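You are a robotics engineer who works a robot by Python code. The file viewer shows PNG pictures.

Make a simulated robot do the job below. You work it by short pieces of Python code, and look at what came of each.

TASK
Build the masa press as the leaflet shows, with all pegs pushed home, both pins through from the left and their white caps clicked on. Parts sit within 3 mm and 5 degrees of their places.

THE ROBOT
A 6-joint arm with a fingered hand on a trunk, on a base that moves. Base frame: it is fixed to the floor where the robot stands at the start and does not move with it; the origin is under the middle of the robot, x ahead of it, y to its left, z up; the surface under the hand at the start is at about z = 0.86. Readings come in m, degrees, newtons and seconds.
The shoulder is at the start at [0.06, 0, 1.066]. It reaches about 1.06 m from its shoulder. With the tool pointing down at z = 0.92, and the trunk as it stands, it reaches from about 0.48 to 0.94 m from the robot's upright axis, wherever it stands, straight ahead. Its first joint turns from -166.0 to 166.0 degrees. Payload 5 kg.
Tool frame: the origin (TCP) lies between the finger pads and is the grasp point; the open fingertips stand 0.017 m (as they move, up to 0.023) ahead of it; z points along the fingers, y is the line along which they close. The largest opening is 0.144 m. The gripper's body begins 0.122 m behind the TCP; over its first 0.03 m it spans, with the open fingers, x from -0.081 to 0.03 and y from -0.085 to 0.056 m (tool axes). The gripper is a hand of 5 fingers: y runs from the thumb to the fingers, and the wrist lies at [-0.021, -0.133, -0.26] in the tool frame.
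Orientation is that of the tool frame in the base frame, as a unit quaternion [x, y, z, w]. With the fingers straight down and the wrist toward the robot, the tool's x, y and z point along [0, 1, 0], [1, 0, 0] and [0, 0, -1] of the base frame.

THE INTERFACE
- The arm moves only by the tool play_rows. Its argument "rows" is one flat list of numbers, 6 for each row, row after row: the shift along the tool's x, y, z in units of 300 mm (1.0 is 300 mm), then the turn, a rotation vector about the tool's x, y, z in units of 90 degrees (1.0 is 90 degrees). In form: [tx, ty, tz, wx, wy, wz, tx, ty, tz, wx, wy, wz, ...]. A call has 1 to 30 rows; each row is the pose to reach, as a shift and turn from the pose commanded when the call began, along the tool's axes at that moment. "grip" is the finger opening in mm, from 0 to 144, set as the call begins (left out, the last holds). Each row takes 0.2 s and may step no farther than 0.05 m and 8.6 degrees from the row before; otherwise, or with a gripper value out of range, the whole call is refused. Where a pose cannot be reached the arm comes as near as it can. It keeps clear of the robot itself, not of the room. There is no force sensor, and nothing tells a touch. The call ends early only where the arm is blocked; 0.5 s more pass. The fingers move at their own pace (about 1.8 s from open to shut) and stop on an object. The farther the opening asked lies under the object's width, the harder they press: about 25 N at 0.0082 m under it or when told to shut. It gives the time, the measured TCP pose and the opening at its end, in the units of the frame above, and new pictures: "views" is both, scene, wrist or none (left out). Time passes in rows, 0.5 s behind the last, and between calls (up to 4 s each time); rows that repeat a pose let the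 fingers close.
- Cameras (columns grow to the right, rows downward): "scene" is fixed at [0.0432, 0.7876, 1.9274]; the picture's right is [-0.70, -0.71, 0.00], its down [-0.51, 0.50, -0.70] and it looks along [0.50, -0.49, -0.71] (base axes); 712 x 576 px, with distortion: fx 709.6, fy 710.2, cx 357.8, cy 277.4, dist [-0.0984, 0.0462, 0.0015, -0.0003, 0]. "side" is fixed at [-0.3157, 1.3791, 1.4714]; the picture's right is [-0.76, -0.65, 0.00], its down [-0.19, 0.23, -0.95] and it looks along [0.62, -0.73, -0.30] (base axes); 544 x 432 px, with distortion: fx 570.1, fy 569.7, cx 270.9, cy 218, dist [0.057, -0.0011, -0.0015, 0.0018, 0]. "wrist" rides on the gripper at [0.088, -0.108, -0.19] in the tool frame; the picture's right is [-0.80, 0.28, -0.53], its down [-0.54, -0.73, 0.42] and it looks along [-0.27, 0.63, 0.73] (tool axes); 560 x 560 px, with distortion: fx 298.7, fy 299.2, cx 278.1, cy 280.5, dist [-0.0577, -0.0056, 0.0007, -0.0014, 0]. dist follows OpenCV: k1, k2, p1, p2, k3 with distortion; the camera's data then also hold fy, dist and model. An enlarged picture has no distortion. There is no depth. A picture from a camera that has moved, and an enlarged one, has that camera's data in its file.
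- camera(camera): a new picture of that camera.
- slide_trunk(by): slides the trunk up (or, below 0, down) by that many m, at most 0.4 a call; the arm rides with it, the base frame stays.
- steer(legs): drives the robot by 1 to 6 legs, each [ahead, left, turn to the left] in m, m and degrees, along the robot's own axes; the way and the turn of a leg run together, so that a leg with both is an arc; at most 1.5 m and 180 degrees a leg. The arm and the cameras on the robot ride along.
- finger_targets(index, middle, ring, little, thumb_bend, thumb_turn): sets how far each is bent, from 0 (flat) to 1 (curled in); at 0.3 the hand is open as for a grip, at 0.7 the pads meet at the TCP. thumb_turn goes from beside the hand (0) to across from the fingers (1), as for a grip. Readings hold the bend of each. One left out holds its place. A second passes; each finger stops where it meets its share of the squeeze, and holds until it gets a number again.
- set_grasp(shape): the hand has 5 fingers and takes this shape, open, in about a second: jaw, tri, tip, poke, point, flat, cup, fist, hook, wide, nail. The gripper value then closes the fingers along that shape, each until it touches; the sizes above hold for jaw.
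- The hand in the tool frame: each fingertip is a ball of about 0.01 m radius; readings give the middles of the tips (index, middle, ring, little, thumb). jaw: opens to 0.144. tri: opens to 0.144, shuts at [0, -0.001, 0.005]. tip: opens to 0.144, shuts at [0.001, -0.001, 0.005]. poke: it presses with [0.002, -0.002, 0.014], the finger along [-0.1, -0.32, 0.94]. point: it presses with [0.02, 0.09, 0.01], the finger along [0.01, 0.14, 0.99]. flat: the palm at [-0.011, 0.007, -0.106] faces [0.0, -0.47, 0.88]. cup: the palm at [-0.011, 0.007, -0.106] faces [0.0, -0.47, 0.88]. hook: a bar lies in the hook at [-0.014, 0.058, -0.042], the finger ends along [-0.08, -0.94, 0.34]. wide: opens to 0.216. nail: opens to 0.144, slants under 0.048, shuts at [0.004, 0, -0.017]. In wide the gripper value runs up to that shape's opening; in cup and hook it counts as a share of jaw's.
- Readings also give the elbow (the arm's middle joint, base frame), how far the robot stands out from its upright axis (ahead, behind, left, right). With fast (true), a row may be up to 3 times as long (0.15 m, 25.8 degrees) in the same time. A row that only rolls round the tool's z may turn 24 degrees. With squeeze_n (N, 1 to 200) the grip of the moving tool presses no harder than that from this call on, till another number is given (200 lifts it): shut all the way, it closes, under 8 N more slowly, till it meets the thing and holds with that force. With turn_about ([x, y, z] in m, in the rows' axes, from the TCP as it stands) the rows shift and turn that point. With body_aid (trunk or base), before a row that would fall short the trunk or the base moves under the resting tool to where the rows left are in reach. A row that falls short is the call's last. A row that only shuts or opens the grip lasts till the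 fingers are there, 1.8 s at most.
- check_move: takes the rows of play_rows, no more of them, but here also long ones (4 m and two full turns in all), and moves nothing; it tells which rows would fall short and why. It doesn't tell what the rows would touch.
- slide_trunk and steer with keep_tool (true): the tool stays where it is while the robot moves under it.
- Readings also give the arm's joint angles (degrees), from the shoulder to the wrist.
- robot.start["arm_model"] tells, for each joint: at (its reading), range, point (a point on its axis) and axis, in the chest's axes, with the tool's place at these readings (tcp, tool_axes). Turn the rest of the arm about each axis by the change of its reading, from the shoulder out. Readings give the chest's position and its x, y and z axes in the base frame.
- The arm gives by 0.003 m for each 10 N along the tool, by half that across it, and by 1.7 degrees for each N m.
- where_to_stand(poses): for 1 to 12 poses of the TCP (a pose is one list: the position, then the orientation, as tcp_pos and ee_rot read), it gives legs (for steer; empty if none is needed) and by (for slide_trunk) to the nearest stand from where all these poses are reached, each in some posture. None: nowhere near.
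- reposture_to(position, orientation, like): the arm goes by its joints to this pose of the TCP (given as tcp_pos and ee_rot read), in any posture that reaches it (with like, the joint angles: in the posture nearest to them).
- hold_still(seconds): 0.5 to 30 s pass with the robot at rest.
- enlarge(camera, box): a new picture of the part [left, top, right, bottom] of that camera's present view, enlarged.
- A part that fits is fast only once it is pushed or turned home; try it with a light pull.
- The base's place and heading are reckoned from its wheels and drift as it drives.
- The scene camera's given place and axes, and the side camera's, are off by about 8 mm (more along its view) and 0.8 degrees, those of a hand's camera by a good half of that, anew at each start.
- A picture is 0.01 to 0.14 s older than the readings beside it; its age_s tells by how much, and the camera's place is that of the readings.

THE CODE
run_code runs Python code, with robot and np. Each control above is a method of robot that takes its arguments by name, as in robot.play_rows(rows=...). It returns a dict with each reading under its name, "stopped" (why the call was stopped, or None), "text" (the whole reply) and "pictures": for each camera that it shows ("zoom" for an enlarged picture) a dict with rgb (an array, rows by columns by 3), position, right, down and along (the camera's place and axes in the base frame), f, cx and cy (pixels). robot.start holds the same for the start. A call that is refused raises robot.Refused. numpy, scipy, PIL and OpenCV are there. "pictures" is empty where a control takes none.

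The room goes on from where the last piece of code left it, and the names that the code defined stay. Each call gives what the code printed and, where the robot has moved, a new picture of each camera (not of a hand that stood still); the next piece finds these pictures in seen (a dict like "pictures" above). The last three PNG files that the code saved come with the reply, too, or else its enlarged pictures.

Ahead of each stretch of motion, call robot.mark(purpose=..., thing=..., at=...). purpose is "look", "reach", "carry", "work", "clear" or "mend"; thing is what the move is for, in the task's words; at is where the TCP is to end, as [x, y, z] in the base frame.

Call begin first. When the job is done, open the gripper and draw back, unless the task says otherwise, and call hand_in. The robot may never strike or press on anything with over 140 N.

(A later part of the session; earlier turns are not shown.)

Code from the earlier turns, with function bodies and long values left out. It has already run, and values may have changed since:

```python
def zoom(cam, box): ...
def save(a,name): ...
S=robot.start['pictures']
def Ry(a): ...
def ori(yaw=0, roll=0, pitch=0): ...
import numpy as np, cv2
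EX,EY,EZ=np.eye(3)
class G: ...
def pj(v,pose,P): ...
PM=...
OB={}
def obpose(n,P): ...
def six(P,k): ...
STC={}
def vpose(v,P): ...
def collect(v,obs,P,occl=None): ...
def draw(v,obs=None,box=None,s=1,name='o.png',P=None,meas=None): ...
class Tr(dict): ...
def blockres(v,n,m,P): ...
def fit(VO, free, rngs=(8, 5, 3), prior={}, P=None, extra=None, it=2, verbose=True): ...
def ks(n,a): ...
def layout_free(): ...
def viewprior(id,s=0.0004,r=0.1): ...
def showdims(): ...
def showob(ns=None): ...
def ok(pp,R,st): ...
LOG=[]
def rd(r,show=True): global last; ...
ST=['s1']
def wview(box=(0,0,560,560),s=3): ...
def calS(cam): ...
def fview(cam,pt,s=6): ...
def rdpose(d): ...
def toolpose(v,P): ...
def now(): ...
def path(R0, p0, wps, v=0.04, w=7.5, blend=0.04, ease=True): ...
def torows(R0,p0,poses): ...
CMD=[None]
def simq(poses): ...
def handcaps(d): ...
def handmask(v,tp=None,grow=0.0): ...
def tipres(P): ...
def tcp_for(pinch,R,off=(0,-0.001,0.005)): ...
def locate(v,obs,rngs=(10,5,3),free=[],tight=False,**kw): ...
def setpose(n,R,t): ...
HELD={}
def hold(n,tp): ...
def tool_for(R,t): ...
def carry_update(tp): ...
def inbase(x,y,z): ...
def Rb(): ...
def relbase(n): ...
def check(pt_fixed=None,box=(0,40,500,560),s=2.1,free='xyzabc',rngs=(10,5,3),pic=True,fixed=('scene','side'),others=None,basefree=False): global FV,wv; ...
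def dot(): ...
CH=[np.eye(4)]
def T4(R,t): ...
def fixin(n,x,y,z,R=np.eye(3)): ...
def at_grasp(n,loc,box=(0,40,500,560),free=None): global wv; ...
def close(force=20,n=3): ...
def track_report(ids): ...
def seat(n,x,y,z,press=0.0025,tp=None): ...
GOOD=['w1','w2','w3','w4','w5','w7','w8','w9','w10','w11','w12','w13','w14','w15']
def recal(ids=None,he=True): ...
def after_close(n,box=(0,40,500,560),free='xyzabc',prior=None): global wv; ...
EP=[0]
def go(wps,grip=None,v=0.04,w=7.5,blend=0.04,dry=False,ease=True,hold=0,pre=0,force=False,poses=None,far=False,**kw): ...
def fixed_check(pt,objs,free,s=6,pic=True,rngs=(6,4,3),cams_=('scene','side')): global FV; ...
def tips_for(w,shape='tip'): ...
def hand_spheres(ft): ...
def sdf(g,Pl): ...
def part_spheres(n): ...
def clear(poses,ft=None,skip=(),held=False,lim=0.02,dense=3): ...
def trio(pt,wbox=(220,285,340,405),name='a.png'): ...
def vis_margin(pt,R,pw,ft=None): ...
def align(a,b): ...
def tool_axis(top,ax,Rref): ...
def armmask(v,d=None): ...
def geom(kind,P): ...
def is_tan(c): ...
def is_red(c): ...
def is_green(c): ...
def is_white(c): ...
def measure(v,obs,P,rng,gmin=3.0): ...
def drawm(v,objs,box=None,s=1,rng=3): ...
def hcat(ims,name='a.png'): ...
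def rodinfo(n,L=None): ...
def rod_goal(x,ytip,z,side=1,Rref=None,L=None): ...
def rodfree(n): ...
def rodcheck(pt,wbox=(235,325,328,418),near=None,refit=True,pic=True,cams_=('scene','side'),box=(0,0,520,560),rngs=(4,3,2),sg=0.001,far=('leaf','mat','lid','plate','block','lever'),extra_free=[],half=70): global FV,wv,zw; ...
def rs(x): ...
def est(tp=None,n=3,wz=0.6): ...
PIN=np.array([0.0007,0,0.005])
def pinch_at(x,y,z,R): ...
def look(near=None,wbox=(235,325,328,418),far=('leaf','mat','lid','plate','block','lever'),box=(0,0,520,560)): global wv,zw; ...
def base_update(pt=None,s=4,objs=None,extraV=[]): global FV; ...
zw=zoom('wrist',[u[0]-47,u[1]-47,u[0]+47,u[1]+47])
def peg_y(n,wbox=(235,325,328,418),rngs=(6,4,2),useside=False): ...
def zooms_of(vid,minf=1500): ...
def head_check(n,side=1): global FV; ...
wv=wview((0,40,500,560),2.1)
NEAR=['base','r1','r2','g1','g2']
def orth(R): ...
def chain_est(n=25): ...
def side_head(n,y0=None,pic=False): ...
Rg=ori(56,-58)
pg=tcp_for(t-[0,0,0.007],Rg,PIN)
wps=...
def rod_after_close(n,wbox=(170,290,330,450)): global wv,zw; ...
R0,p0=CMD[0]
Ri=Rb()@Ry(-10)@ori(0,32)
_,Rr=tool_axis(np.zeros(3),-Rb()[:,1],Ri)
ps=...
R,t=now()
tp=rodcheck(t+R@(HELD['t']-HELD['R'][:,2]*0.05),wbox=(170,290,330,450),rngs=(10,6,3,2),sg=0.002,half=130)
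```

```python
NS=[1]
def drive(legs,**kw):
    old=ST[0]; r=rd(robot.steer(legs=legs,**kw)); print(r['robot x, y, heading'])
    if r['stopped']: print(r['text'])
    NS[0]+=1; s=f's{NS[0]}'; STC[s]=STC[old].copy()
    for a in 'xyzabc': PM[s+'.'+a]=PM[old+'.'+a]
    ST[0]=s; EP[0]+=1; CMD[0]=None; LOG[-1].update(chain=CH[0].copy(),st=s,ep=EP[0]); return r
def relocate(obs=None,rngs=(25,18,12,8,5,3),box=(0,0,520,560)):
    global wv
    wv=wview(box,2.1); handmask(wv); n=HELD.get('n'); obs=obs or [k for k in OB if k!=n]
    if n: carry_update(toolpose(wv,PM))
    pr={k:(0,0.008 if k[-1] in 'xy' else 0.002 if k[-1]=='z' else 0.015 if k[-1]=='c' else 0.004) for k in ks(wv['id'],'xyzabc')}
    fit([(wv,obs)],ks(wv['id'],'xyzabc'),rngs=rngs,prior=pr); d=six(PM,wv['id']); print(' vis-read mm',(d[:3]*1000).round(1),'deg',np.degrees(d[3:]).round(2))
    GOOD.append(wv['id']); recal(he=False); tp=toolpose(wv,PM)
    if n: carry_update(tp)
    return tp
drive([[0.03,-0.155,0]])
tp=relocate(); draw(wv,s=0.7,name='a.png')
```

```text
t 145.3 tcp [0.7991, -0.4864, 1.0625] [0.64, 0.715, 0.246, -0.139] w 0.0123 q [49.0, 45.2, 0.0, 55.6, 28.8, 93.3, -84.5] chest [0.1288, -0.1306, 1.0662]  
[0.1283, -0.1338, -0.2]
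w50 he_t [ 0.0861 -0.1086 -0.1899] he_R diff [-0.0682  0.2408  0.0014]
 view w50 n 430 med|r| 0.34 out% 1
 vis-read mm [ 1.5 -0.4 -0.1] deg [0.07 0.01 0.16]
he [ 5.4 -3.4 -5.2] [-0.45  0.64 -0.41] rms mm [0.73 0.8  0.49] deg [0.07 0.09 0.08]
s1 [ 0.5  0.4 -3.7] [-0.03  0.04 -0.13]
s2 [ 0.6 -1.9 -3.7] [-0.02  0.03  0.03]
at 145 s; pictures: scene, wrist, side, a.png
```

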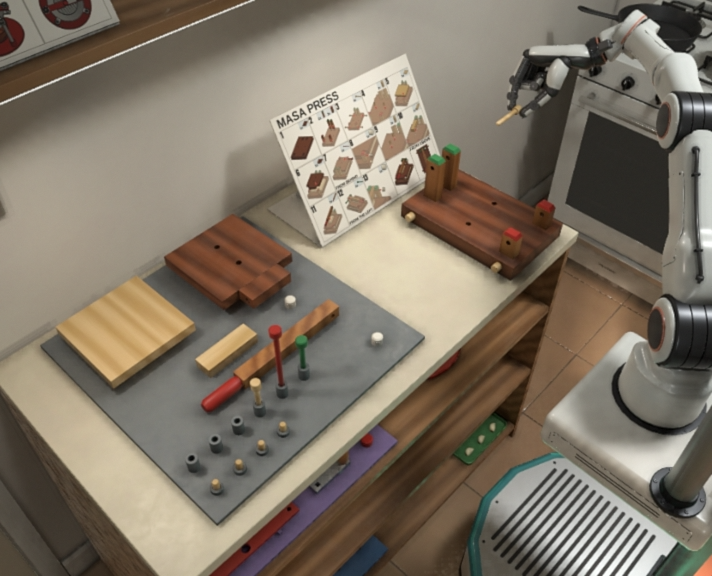

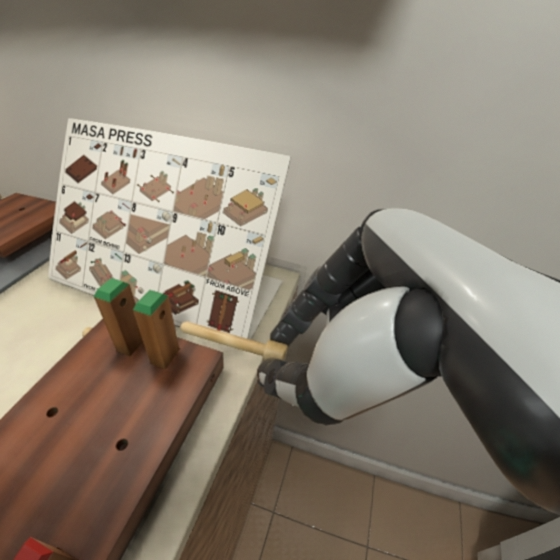

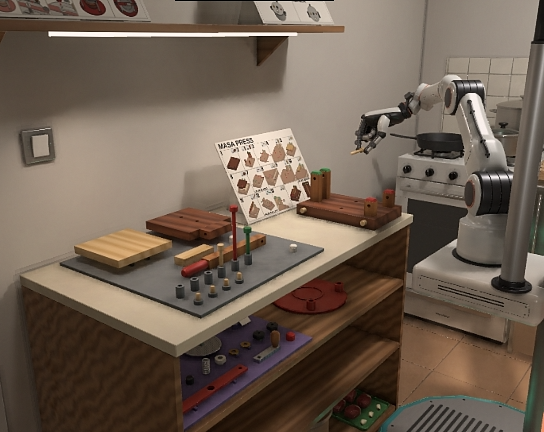

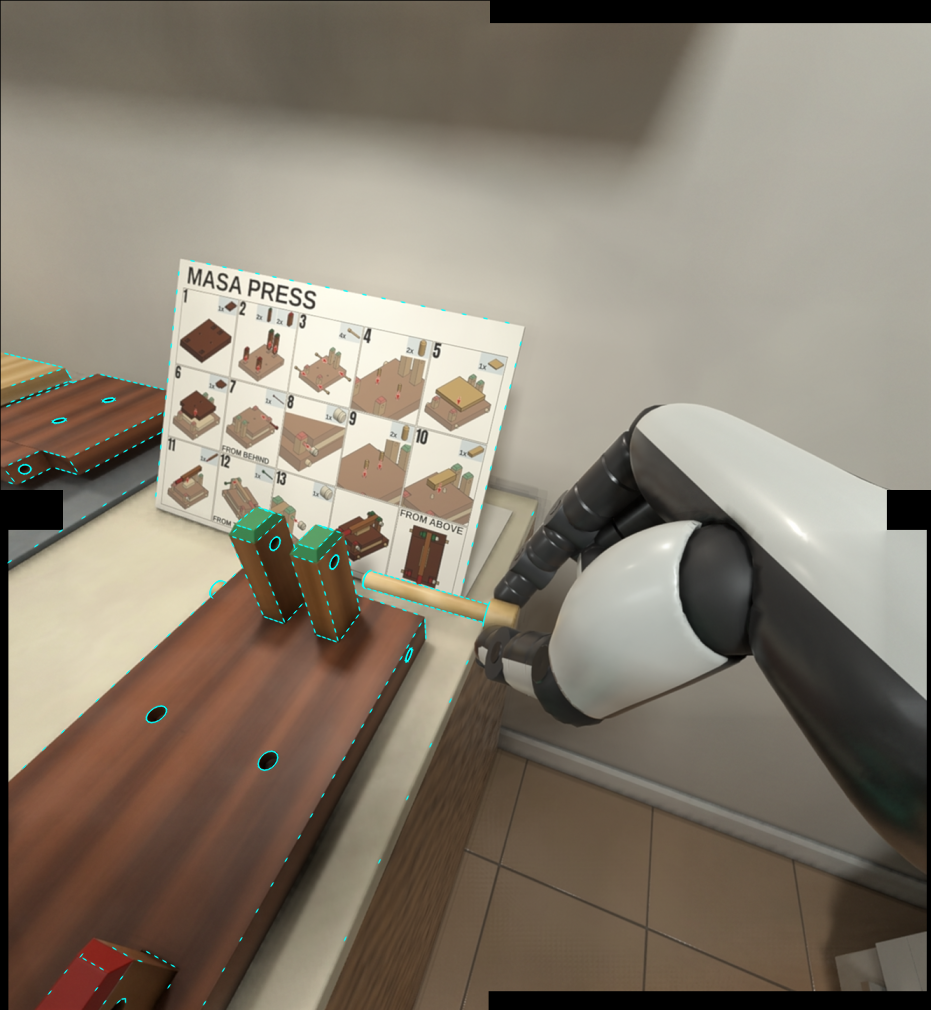

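```python
CMD[0]=est(tp); R0,p0=CMD[0]
pt,Rr=rod_goal(PM['gx'],-0.108,PM['sz']+0.0005,side=-1)
wps=[(pt+[-0.005,-0.008,0.07],Rr),(pt+[0,-0.004,0.015],Rr),(pt,Rr)]
ps=go(wps,v=0.04,blend=0.015,dry=True); print(clear(ps,held=True,lim=0.03))
go(wps,v=0.04,blend=0.015)
WB=(160,285,305,400)
tp=rodcheck(inbase(PM['gx'],-0.14,0.025),wbox=WB,half=130,sg=0.0005)
```

```text
est-vis mm [-0.  0. -0.] deg [-0.01 -0.   -0.  ]
rows 7 end q [ 45.  60.  54.  39.  79. -88.] maxerr 0.0mm minsv 0.069 maxdq 4 elbow max 56 min 52
[(4.3, 'base', 'PART', 6), (21.3, 'table', 'PART', 6)]
rows 7 end q [ 45.  60.  54.  39.  79. -88.] maxerr 0.0mm minsv 0.069 maxdq 4 elbow max 56 min 52
t 147.1 tcp [0.856, -0.4768, 0.8896] [0.649, 0.707, 0.248, -0.137] w 0.0123 q [45.1, 60.0, 0.0, 54.2, 38.8, 79.0, -88.3] chest [0.129, -0.1305, 1.0663]  
 meas-aim mm [ 0.5  2.1 -0.2] deg [-0.13  0.06 -0.04] | meas-chain [ 0.3  1.1 -0.1] [-0.04  0.03 -0.02]
w51 he_t [ 0.086  -0.1087 -0.1893] he_R diff [-0.0205  0.1154 -0.0354]
 view w51 n 219 med|r| 0.5 out% 1
 vis-read mm [ 0.5 -0.4 -0.4] deg [-0.02 -0.05  0.01] sd [np.float64(0.06), np.float64(0.06), np.float64(0.07)]
 view w51 n 208 med|r| 0.5 out% 3
 view scene61 n 59 med|r| 0.42 out% 2
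 view side61 n 41 med|r| 0.21 out% 0
 part moved in hand mm [-0.5  0.1  0.2] axis [ 0.003  0.    -0.005]
held peg3 t [-0.0049 -0.0024  0.0019] axes [[-0.431, 0.556, 0.711], [0.291, 0.831, -0.474], [-0.854, 0.002, -0.52]]
  peg3 top mm [ 120.7 -196.3   25.9] tip [ 120.5 -106.2   26.1] axis [ 0.0024 -1.     -0.0026]
at 147 s; pictures: scene, wrist, side, a.png
```

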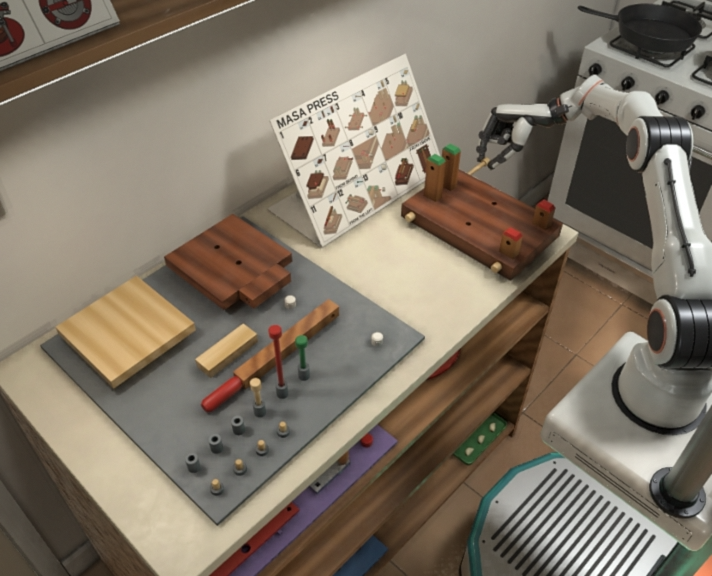

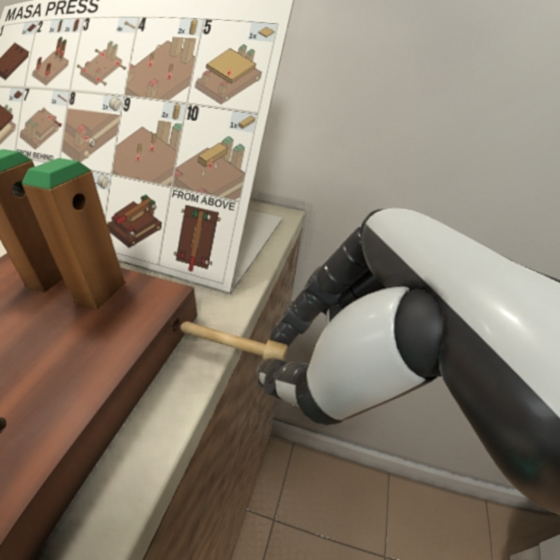

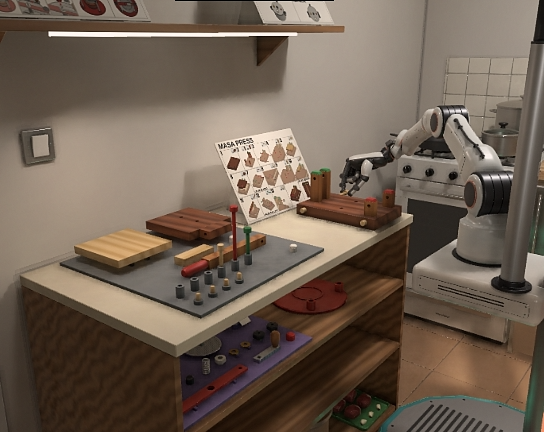

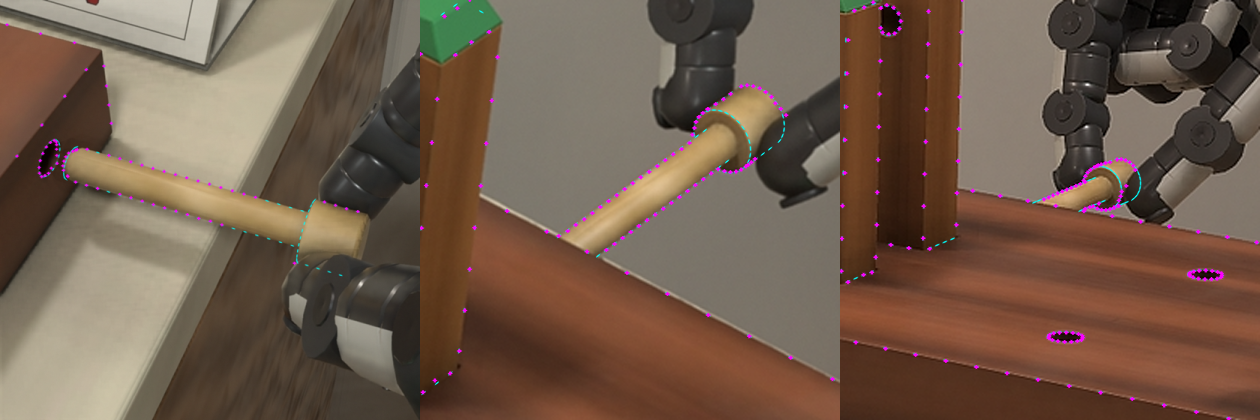

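```python
CMD[0]=est(tp)
robot.mark(purpose='work',thing='third peg',at=list(rod_goal(PM['gx'],-0.026,PM['sz'],side=-1)[0]))
go(None,poses=[rod_goal(PM['gx'],-y,PM['sz'],side=-1) for y in (0.1035,0.100,0.096,0.088,0.076,0.063,0.052,0.045,0.040,0.035,0.031,0.029)])
tp=rodcheck(inbase(PM['gx'],-0.11,0.025),wbox=(225,300,318,393),half=80,sg=0.001); base_update()
```

```text
est-vis mm [-0.2 -0.2  0.1] deg [0.01 0.   0.  ]
rows 12 end q [ 40.  50.  73.  47.  69. -92.] maxerr 0.0mm minsv 0.073 maxdq 3 elbow max 73 min 56
t 149.7 tcp [0.852, -0.4025, 0.8892] [0.648, 0.707, 0.248, -0.136] w 0.0123 q [40.7, 49.6, 0.0, 73.2, 46.9, 69.9, -91.8] chest [0.129, -0.1302, 1.0663]  
 meas-aim mm [-1.1 -2.5  0.2] deg [ 0.09 -0.06  0.19] | meas-chain [-0.3 -0.8 -0.2] [ 0.04 -0.05  0.12]
w52 he_t [ 0.088  -0.1089 -0.1903] he_R diff [0.0252 0.0746 0.1543]
 view w52 n 258 med|r| 0.42 out% 4
 vis-read mm [-0.2  0.7  0.7] deg [-0.1   0.11 -0.09] sd [np.float64(0.05), np.float64(0.04), np.float64(0.05)]
 view w52 n 209 med|r| 0.42 out% 1
 view scene62 n 11 med|r| 0.41 out% 9
 part moved in hand mm [ 0.5 -0.1 -0.6] axis [-0.008 -0.    -0.001]
held peg3 t [-0.0054 -0.0021  0.0023] axes [[-0.435, 0.556, 0.708], [0.285, 0.831, -0.477], [-0.854, -0.006, -0.52]]
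  peg3 top mm [ 119.4 -120.9   26.1] tip [120.  -30.8  26.2] axis [-0.0063 -1.     -0.001 ]
 view scene62 n 333 med|r| 0.37 out% 1
 view side62 n 321 med|r| 0.27 out% 3
 base moved mm [ 0. -0.] deg -0.03 now [ 0.7279 -0.2902  0.8547] 2.09
at 150 s; pictures: scene, wrist, side, a.png
```

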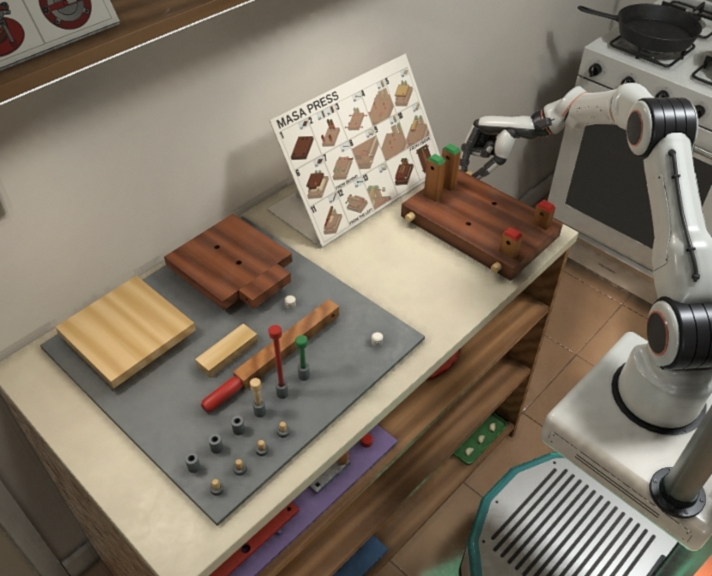

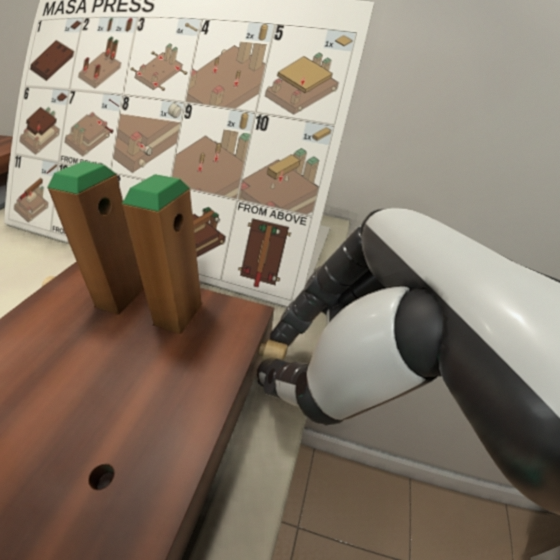

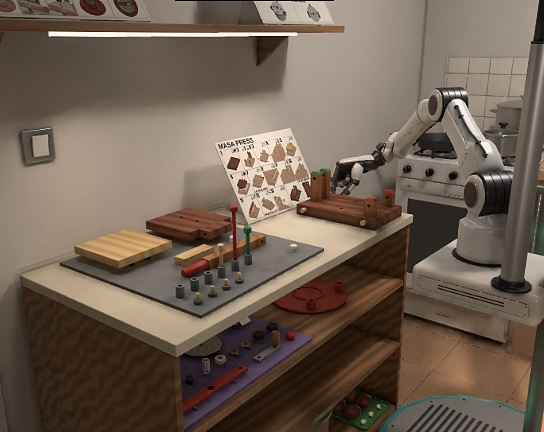

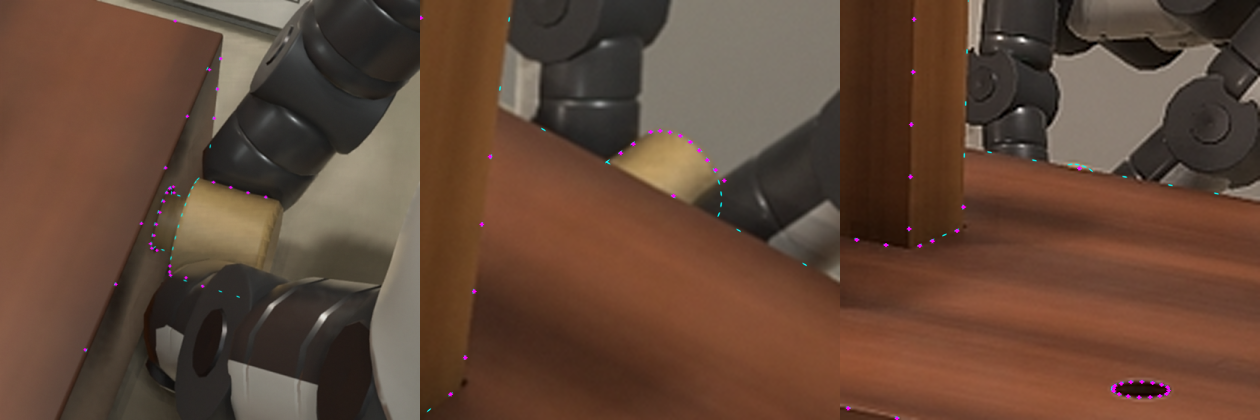

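```python
go(None,poses=[rod_goal(PM['gx'],-y,PM['sz'],side=-1) for y in (0.0265,0.024,0.0225)])
base_update(); tp=rodcheck(inbase(PM['gx'],-0.11,0.025),wbox=(225,300,318,393),half=80,sg=0.002,cams_=('scene',),rngs=(8,5,3,2)); GOOD.remove(wv['id']); print(last['fingertips']); save(zw['rgb'],'a.png')
```

```text
rows 3 end q [ 40.  49.  74.  48.  69. -92.] maxerr 0.0mm minsv 0.092 maxdq 0 elbow max 74 min 74
t 150.5 tcp [0.8527, -0.3996, 0.8893] [0.647, 0.709, 0.246, -0.134] w 0.0122 q [40.4, 49.1, 0.0, 73.9, 47.1, 69.6, -92.0] chest [0.1292, -0.1309, 1.0662]  
 meas-aim mm [ 0.3 -6.2 -0.2] deg [-0.2  -0.13 -0.04] | meas-chain [ 0.8 -4.  -0.4] [-0.18 -0.09 -0.09]
 view scene63 n 329 med|r| 0.34 out% 1
 view side63 n 318 med|r| 0.27 out% 3
 base moved mm [-0. -0.] deg -0.01 now [ 0.7278 -0.2902  0.8547] 2.08
w53 he_t [ 0.0878 -0.1075 -0.1904] he_R diff [0.1082 0.2062 0.148 ]
 view w53 n 257 med|r| 0.43 out% 5
 vis-read mm [-1.   1.1  1. ] deg [ 0.04  0.18 -0.01] sd [np.float64(0.05), np.float64(0.04), np.float64(0.05)]
 view w53 n 216 med|r| 0.42 out% 4
 view scene63 n 10 med|r| 0.43 out% 0
 part moved in hand mm [ 0.  -0.3  0.2] axis [-0.049  0.002  0.073]
held peg3 t [-0.0055 -0.002   0.0019] axes [[-0.509, 0.55, 0.662], [0.295, 0.834, -0.466], [-0.809, -0.042, -0.587]]
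  peg3 top mm [ 119.4 -117.9   26.8] tip [123.9 -28.2  19.9] axis [-0.0501 -0.9959  0.0758]
[[0.0011, 0.0137, 0.006], [-0.0125, -0.0045, -0.0835], [-0.0364, -0.0062, -0.0928], [-0.0521, -0.0081, -0.0997], [0.0, -0.0174, 0.0041]]
at 151 s; pictures: scene, wrist, side, a.png
```

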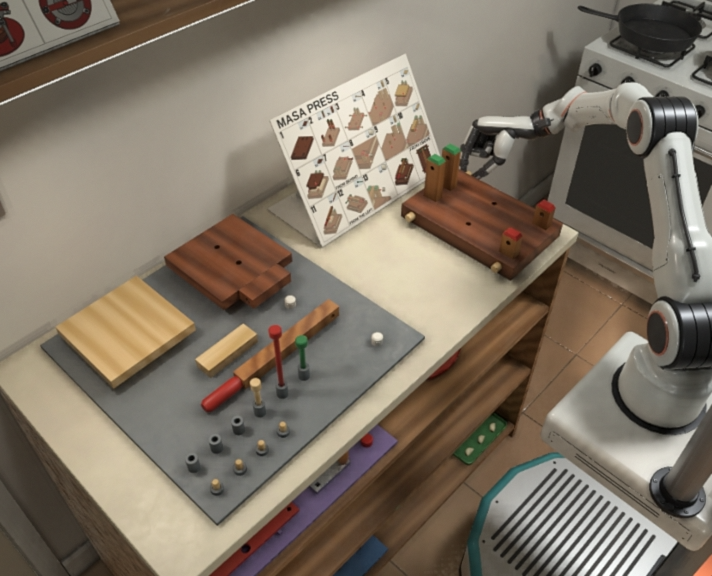

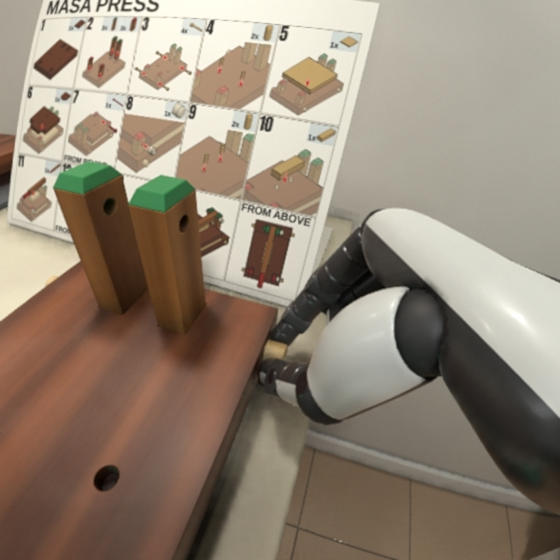

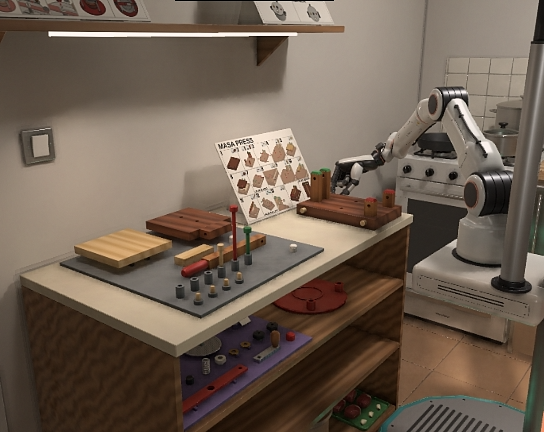

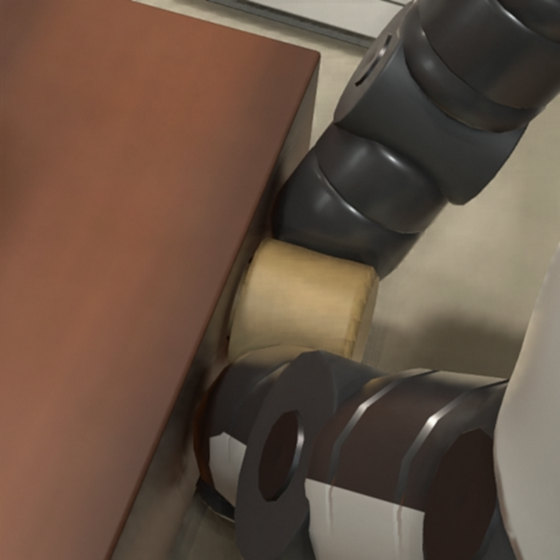

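```python
R0,p0=CMD[0]; Ry_=Rb()[:,1]
def gap_view(n,y0,wbox=(225,300,318,393)):
    tp=look(wbox=wbox); GOOD.remove(wv['id']); PM[n+'.y']=y0
    fit([(wv,NEAR+['leaf']),(zw,NEAR+[n])],ks(n,'xy')+ks(wv['id'],'xyzabc'),rngs=(8,5,3,2),verbose=False,prior={n+'.x':(PM[n+'.x'],0.0005)}); print(' head',(six(PM,n)[:3]*1000).round(1)); return drawm(zw,[n],rng=1.5)
fixin('peg3',0.1202,-0.118,0.0255,align(EZ,-EY))
go(None,poses=[(p0-Ry_*d,R0) for d in (0.004,0.0075,0.008)],grip=28)
ims=[gap_view('peg3',-0.118)]; hcat(ims)
```

```text
rows 3 end q [ 40.  50.  73.  47.  70. -92.] maxerr 0.0mm minsv 0.091 maxdq 1 elbow max 74 min 73
t 151.6 tcp [0.8507, -0.4019, 0.8908] [0.645, 0.71, 0.247, -0.138] w 0.0281 q [40.8, 49.9, 0.0, 72.5, 46.3, 70.7, -91.8] chest [0.1289, -0.1301, 1.0663]  
 meas-aim mm [-2.  -0.5  1.3] deg [0.18 0.05 0.29] | meas-chain [-1.2  1.2  1. ] [0.16 0.07 0.2 ]
w54 he_t [ 0.0856 -0.1072 -0.189 ] he_R diff [0.0874 0.1204 0.0712]
 view w54 n 265 med|r| 0.45 out% 2
 vis-read mm [ 0.6  0.  -0.3] deg [-0.03  0.07 -0.09] sd [np.float64(0.05), np.float64(0.04), np.float64(0.05)]
 pinch in base mm [ 120.7 -114.3   27.9]
 head [ 118.9 -118.1   25.5]
at 152 s; pictures: scene, wrist, side, a.png
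```

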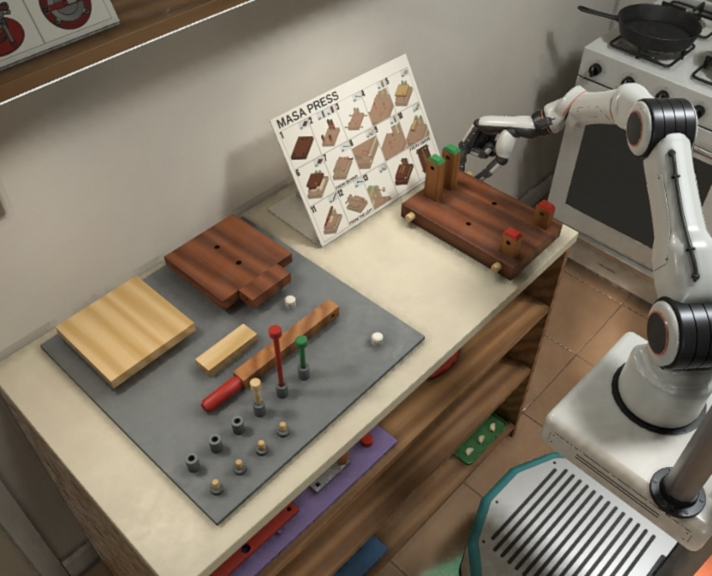

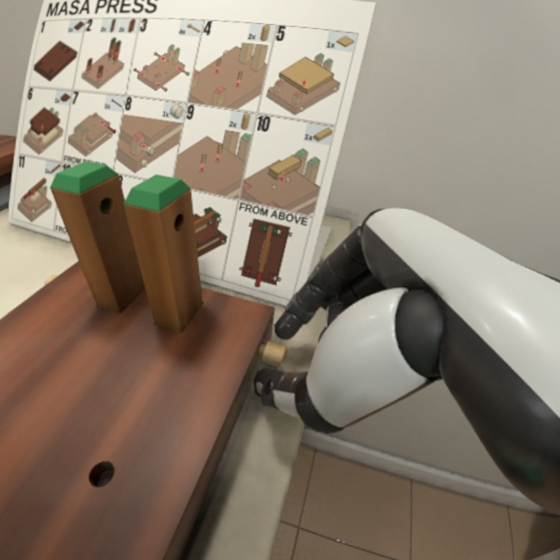

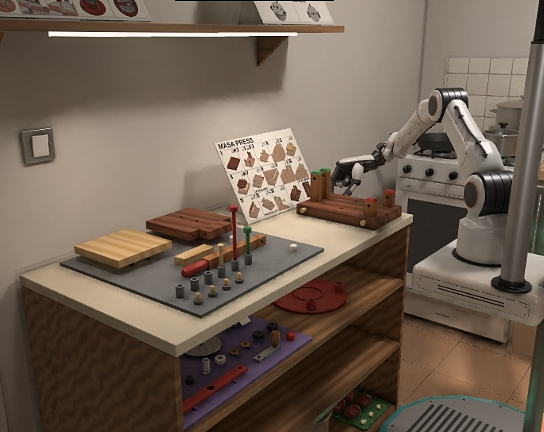

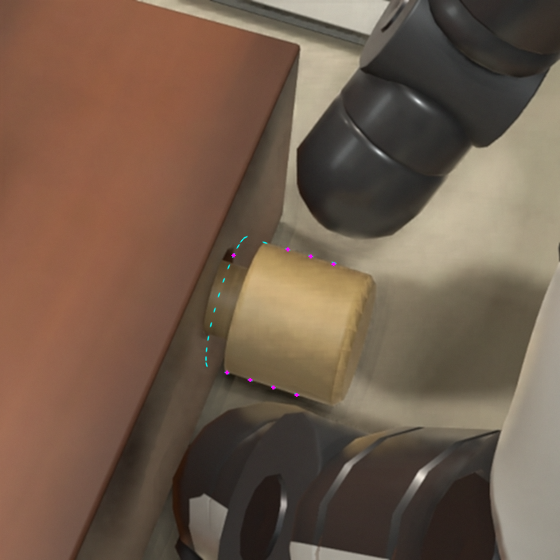

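```python
PM['peg3.y']=-0.1207; fit([(zw,['peg3'])],ks('peg3','xy'),rngs=(4,3,2),verbose=False); print(six(PM,'peg3')[:3])
tp=toolpose(wv,PM); CMD[0]=tp; R0=tp[0]; yh=PM['peg3.y']
go(None,poses=[pinch_at(PM['gx']+0.0012,yh+0.0035,PM['sz']+0.0003,R0)]*2)
close(20,1)
go(None,poses=[pinch_at(PM['gx']+0.0012,y,PM['sz']+0.0003,R0) for y in (-0.115,-0.1125,-0.1105,-0.109)])
base_update(); ims=[gap_view('peg3',-0.1165)]; hcat(ims)
```

```text
[ 0.1188 -0.1207  0.0255]
rows 2 end q [ 41.  51.  72.  46.  71. -92.] maxerr 0.0mm minsv 0.090 maxdq 1 elbow max 72 min 72
t 152.5 tcp [0.8524, -0.4061, 0.889] [0.645, 0.71, 0.247, -0.138] w 0.029 q [41.0, 50.4, 0.0, 71.9, 46.0, 71.0, -91.8] chest [0.129, -0.1303, 1.0663]  
 meas-aim mm [ 0.3 -1.4  0.4] deg [-0.01 -0.05  0.09] | meas-chain [-0.  -0.1  0.7] [0.13 0.06 0.16]
rows 1 end q [ 41.  51.  72.  46.  71. -92.] maxerr 0.0mm minsv 0.090 maxdq 0 elbow max 72 min 72
t 153.6 tcp [0.8528, -0.406, 0.8886] [0.646, 0.709, 0.247, -0.137] w 0.0149 q [41.0, 50.4, 0.0, 71.9, 46.1, 70.9, -91.8] chest [0.129, -0.1302, 1.0662]  
 meas-aim mm [ 0.7 -1.3 -0. ] deg [-0.07 -0.09 -0.1 ] | meas-chain [0.3 0.  0.2] [ 0.06  0.02 -0.02]
 tips [0.001, 0.0142, 0.0052] [0.0006, -0.0194, 0.0042]
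rows 4 end q [ 40.  50.  73.  47.  70. -92.] maxerr 0.0mm minsv 0.091 maxdq 1 elbow max 73 min 72
t 154.7 tcp [0.8518, -0.4011, 0.8891] [0.646, 0.709, 0.247, -0.137] w 0.0123 q [40.6, 49.7, 0.0, 73.1, 46.7, 70.1, -92.0] chest [0.129, -0.1306, 1.0663]  
 meas-aim mm [-0.  -4.6  0.5] deg [-0.07 -0.09 -0.1 ] | meas-chain [-0.3 -3.2  0.6] [ 0.05  0.02 -0.01]
 view scene67 n 331 med|r| 0.37 out% 1
 view side67 n 319 med|r| 0.28 out% 3
 base moved mm [0. 0.] deg 0.01 now [ 0.7279 -0.2902  0.8547] 2.09
w55 he_t [ 0.088  -0.1074 -0.1906] he_R diff [-0.002   0.0578  0.0695]
 view w55 n 258 med|r| 0.44 out% 4
 vis-read mm [ 0.2  0.7 -0.1] deg [-0.18  0.08 -0.04] sd [np.float64(0.05), np.float64(0.04), np.float64(0.05)]
 pinch in base mm [ 121.4 -112.9   26.4]
 head [ 119.3 -116.6   25.5]
at 155 s; pictures: scene, wrist, side, a.png
```

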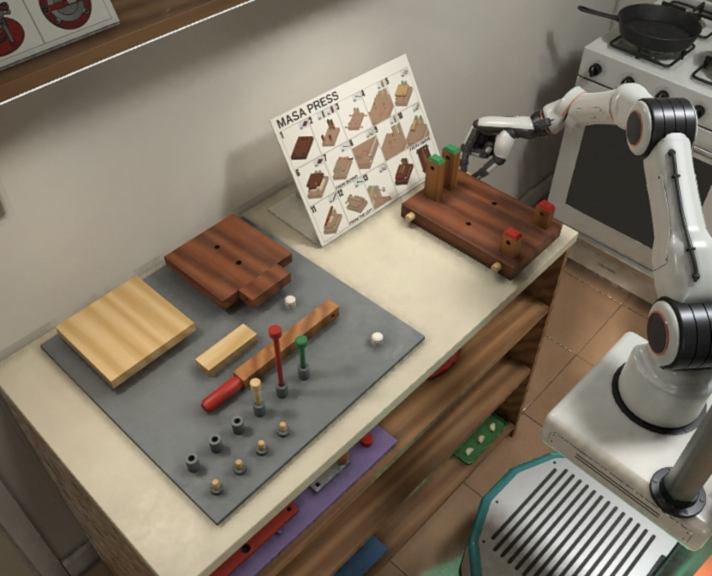

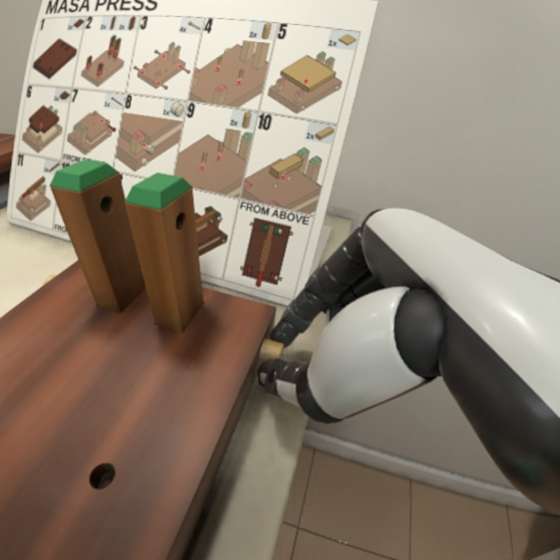

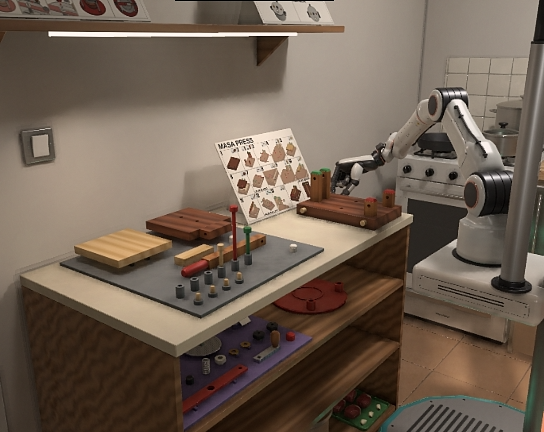

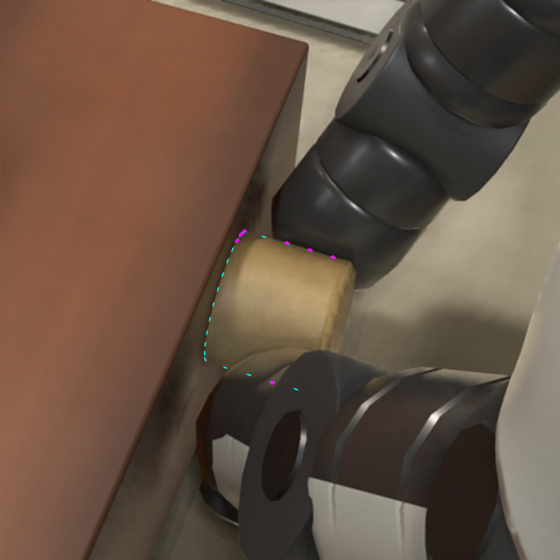

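```python
go(None,poses=[pinch_at(PM['gx']+0.0012,y,PM['sz']+0.0003,R0) for y in (-0.1115,-0.1135,-0.1152)])
ims=[gap_view('peg3',-0.118)]; hcat(ims)
```

```text
rows 3 end q [ 41.  50.  72.  46.  71. -92.] maxerr 0.0mm minsv 0.091 maxdq 0 elbow max 73 min 72
t 156.3 tcp [0.8523, -0.4054, 0.8887] [0.646, 0.709, 0.247, -0.138] w 0.0123 q [40.9, 50.4, 0.0, 72.0, 46.2, 70.8, -91.8] chest [0.129, -0.1302, 1.0663]  
 meas-aim mm [ 0.2 -2.7  0.1] deg [ 0.   -0.01 -0.07] | meas-chain [-0.1 -1.3  0.1] [0.11 0.09 0.01]
w56 he_t [ 0.0872 -0.108  -0.1898] he_R diff [0.0353 0.0847 0.0059]
 view w56 n 258 med|r| 0.44 out% 3
 vis-read mm [-0.2  1.4 -0.1] deg [-0.07  0.02  0.04] sd [np.float64(0.05), np.float64(0.04), np.float64(0.05)]
 pinch in base mm [ 121.4 -116.5   26. ]
 head [ 119.2 -116.9   25.5]
at 156 s; pictures: scene, wrist, side, a.png
```

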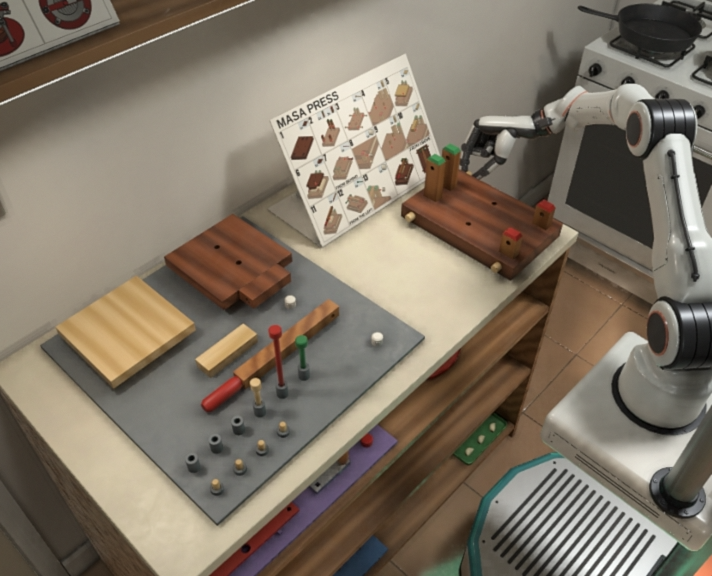

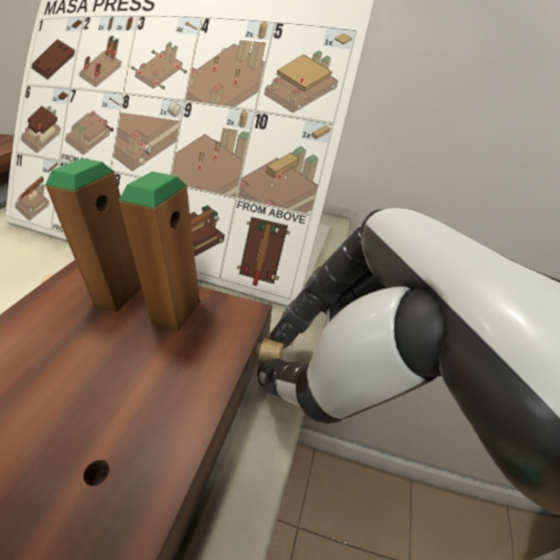

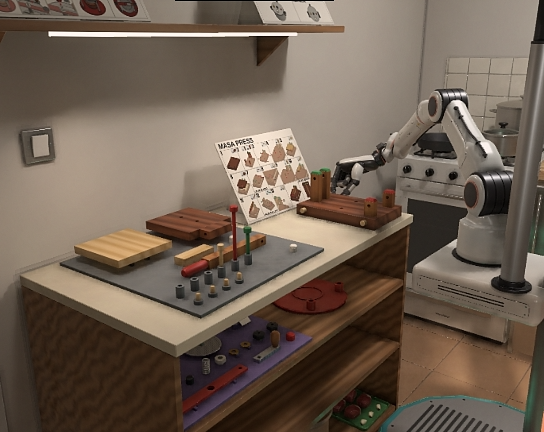

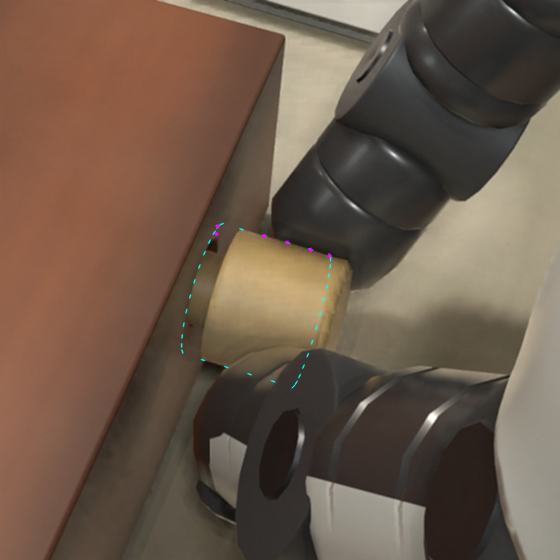

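```python
go(None,poses=[pinch_at(PM['gx']+0.0012,y,PM['sz']+0.0003,R0) for y in (-0.1125,-0.1105,-0.1098)])
R0,p0=CMD[0]
robot.mark(purpose='clear',thing='third peg',at=list(p0+[0,-0.01,0.04]))
go(None,poses=[(p0,R0)]*4+[(p0+[0,-0.004,0.008],R0),(p0+[0,-0.006,0.025],R0)],grip=34)
tp=look(wbox=None); u=pj(S['wrist'],vpose(wv,PM),inbase(PM['gx'],-0.108,0.026)[None])[0][0]
zw=zoom('wrist',[u[0]-47,u[1]-47,u[0]+47,u[1]+47]); zw.update(cam='wrist',id=wv['id'],st=wv['st'],rd=wv['rd'],col=True,rs=2,sig=1.0)
fixin('peg3',0.1197,-0.116,0.0252,align(EZ,-EY)); hcat([draw(zw,['peg3','base'],name=None)])
```

```text
rows 3 end q [ 40.  50.  73.  47.  70. -92.] maxerr 0.0mm minsv 0.091 maxdq 1 elbow max 73 min 73
t 157.1 tcp [0.853, -0.402, 0.8889] [0.646, 0.709, 0.247, -0.138] w 0.0124 q [40.6, 50.0, 0.0, 72.6, 46.5, 70.4, -91.9] chest [0.1289, -0.1304, 1.0663]  
 meas-aim mm [ 1.1 -4.7  0.3] deg [ 0.   -0.01 -0.07] | meas-chain [ 0.8 -2.9  0.2] [0.1  0.08 0.01]
rows 6 end q [ 41.  48.  72.  45.  72. -90.] maxerr 0.0mm minsv 0.091 maxdq 1 elbow max 73 min 72
t 159.8 tcp [0.853, -0.4047, 0.9129] [0.646, 0.709, 0.247, -0.138] w 0.0334 q [40.9, 48.6, 0.0, 71.4, 44.5, 72.0, -89.6] chest [0.1289, -0.1302, 1.0662]  
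 meas-aim mm [ 1.2 -1.4 -0.7] deg [ 0.   -0.01 -0.07] | meas-chain [ 0.8  0.  -0.7] [0.09 0.07 0.01]
w57 he_t [ 0.0865 -0.1079 -0.1908] he_R diff [0.0627 0.1313 0.0166]
 view w57 n 272 med|r| 0.43 out% 2
 vis-read mm [ 0.1 -0.4  0.7] deg [-0.12  0.07 -0.01] sd [np.float64(0.05), np.float64(0.04), np.float64(0.05)]
 pinch in base mm [ 122.3 -117.6   51. ]
at 160 s; pictures: scene, wrist, side, a.png
```

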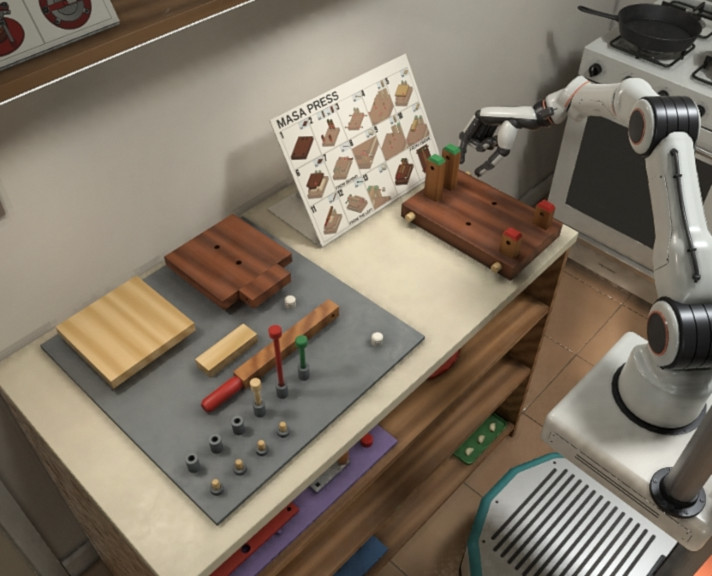

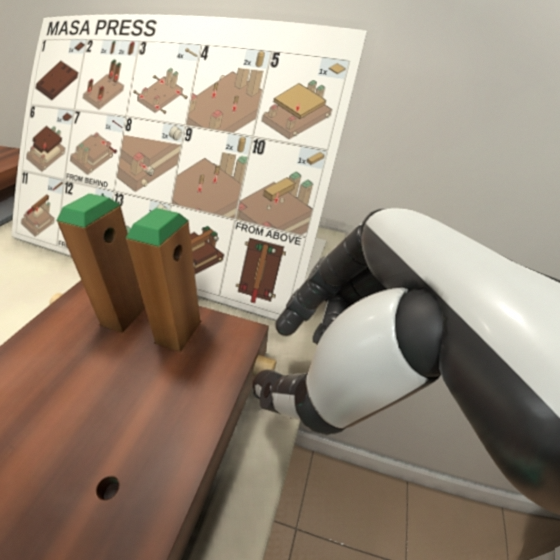

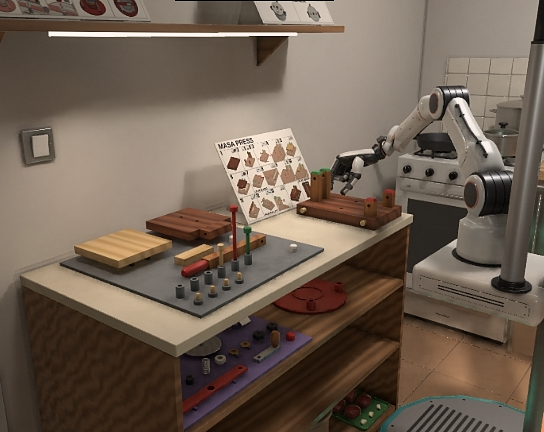

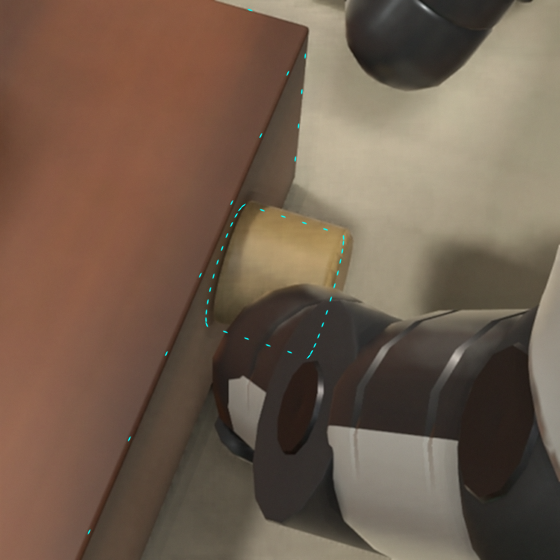

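```python
PM['peg3.y']=-0.117; HELD.clear()
t=obpose('peg4',PM)[1]; Rg=ori(56,-58); pg=tcp_for(t-[0,0,0.0055],Rg,PIN); R0,p0=CMD[0]
wps=[(p0+[-0.02,-0.01,0.08],R0),((0.76,-0.33,1.08),Ry(-8)@ori(8,22)),((0.70,-0.0,1.13),ori(30,-20)),((0.675,0.30,1.14),ori(52,-55)),(pg+[-0.003,0,0.15],Rg),(pg+[0,0,0.035],Rg)]
ps=go(wps,v=0.046,blend=0.03,dry=True); print(clear(ps[1:],tips_for(0.034),lim=0.03),clear([(pg,Rg)],tips_for(0.034),skip=['peg4']))
robot.mark(purpose='reach',thing='fourth peg',at=list(pg))
go(wps,grip=34,v=0.046,blend=0.03)
tp=at_grasp('peg4',[0,0,-0.0055],box=(0,0,520,560)); GOOD.append(wv['id']); recal()
```

```text
rows 26 end q [-66.  33.  90. -99.  60.  28.] maxerr 0.0mm minsv 0.075 maxdq 15 elbow max 113 min 72
[(15.6, 'rpin', 'thumbtip', 22), (25.1, 'peg4', 'indextip', 24)] []
rows 26 end q [-66.  33.  90. -99.  60.  28.] maxerr 0.0mm minsv 0.075 maxdq 15 elbow max 113 min 72
t 166.1 tcp [0.6771, 0.4018, 0.9923] [0.257, 0.834, -0.143, 0.466] w 0.0336 q [-66.1, 32.7, 0.0, 90.9, -99.9, 60.0, 28.8] chest [0.1299, -0.1273, 1.0642]  
 meas-aim mm [ 1.1 -2.1 -1.3] deg [-0.18 -0.31 -0.19] | meas-chain [ 0.3 -0.4 -0.9] [-0.16 -0.17 -0.25]
w58 he_t [ 0.088  -0.1072 -0.1898] he_R diff [0.0141 0.1233 0.03  ]
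 view w58 n 833 med|r| 0.48 out% 2
 vis-read mm [-0.6  3.8  0.1] deg [-0.07 -0.14 -0.08] sd [np.float64(0.03), np.float64(0.02), np.float64(0.03)]
peg4 point in tool mm [29.3 -1.7 23.2] tips [-0.0004, 0.0275, 0.0059] [0.0, -0.0275, 0.0037]
he [ 5.4 -3.1 -5.5] [-0.44  0.63 -0.4 ] rms mm [0.7  0.91 0.48] deg [0.07 0.09 0.08]
s1 [ 0.4  0.4 -4. ] [-0.03  0.03 -0.13]
s2 [ 0.4 -1.2 -4. ] [-0.03  0.02  0.02]
at 166 s; pictures: scene, wrist, side, dot.png
```

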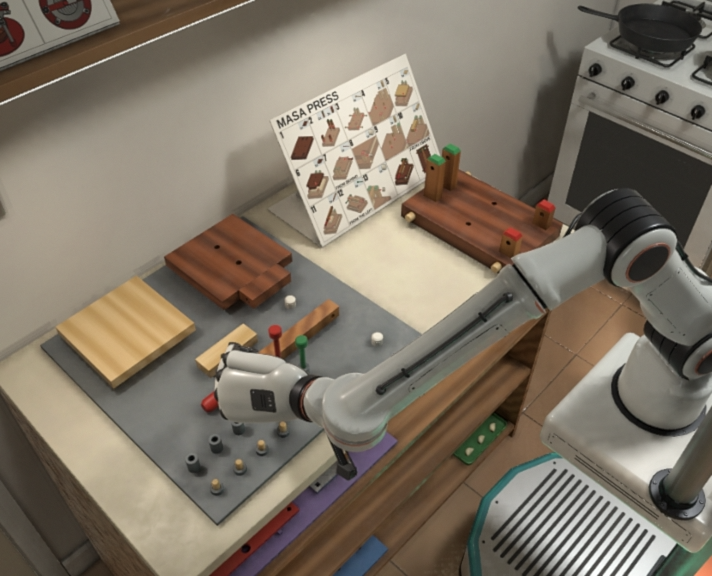

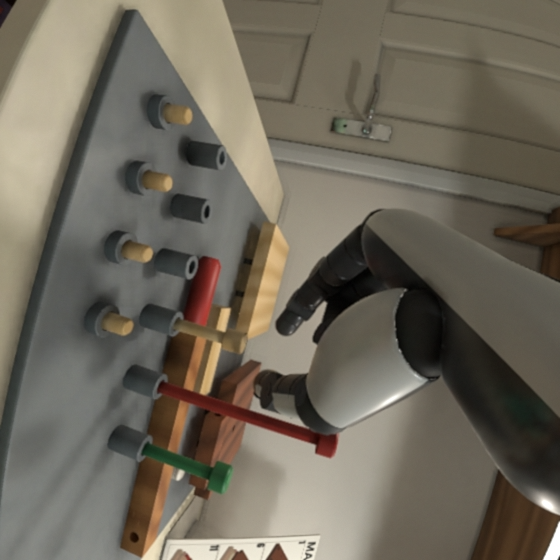

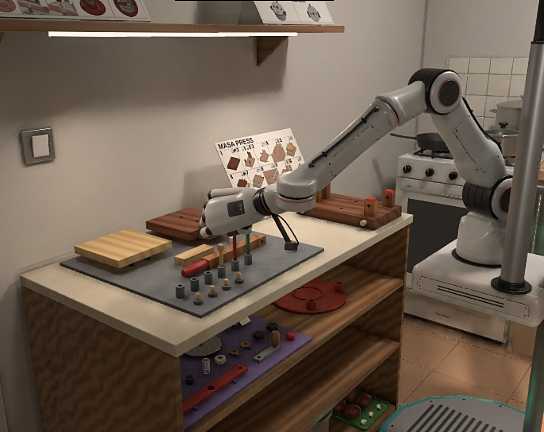

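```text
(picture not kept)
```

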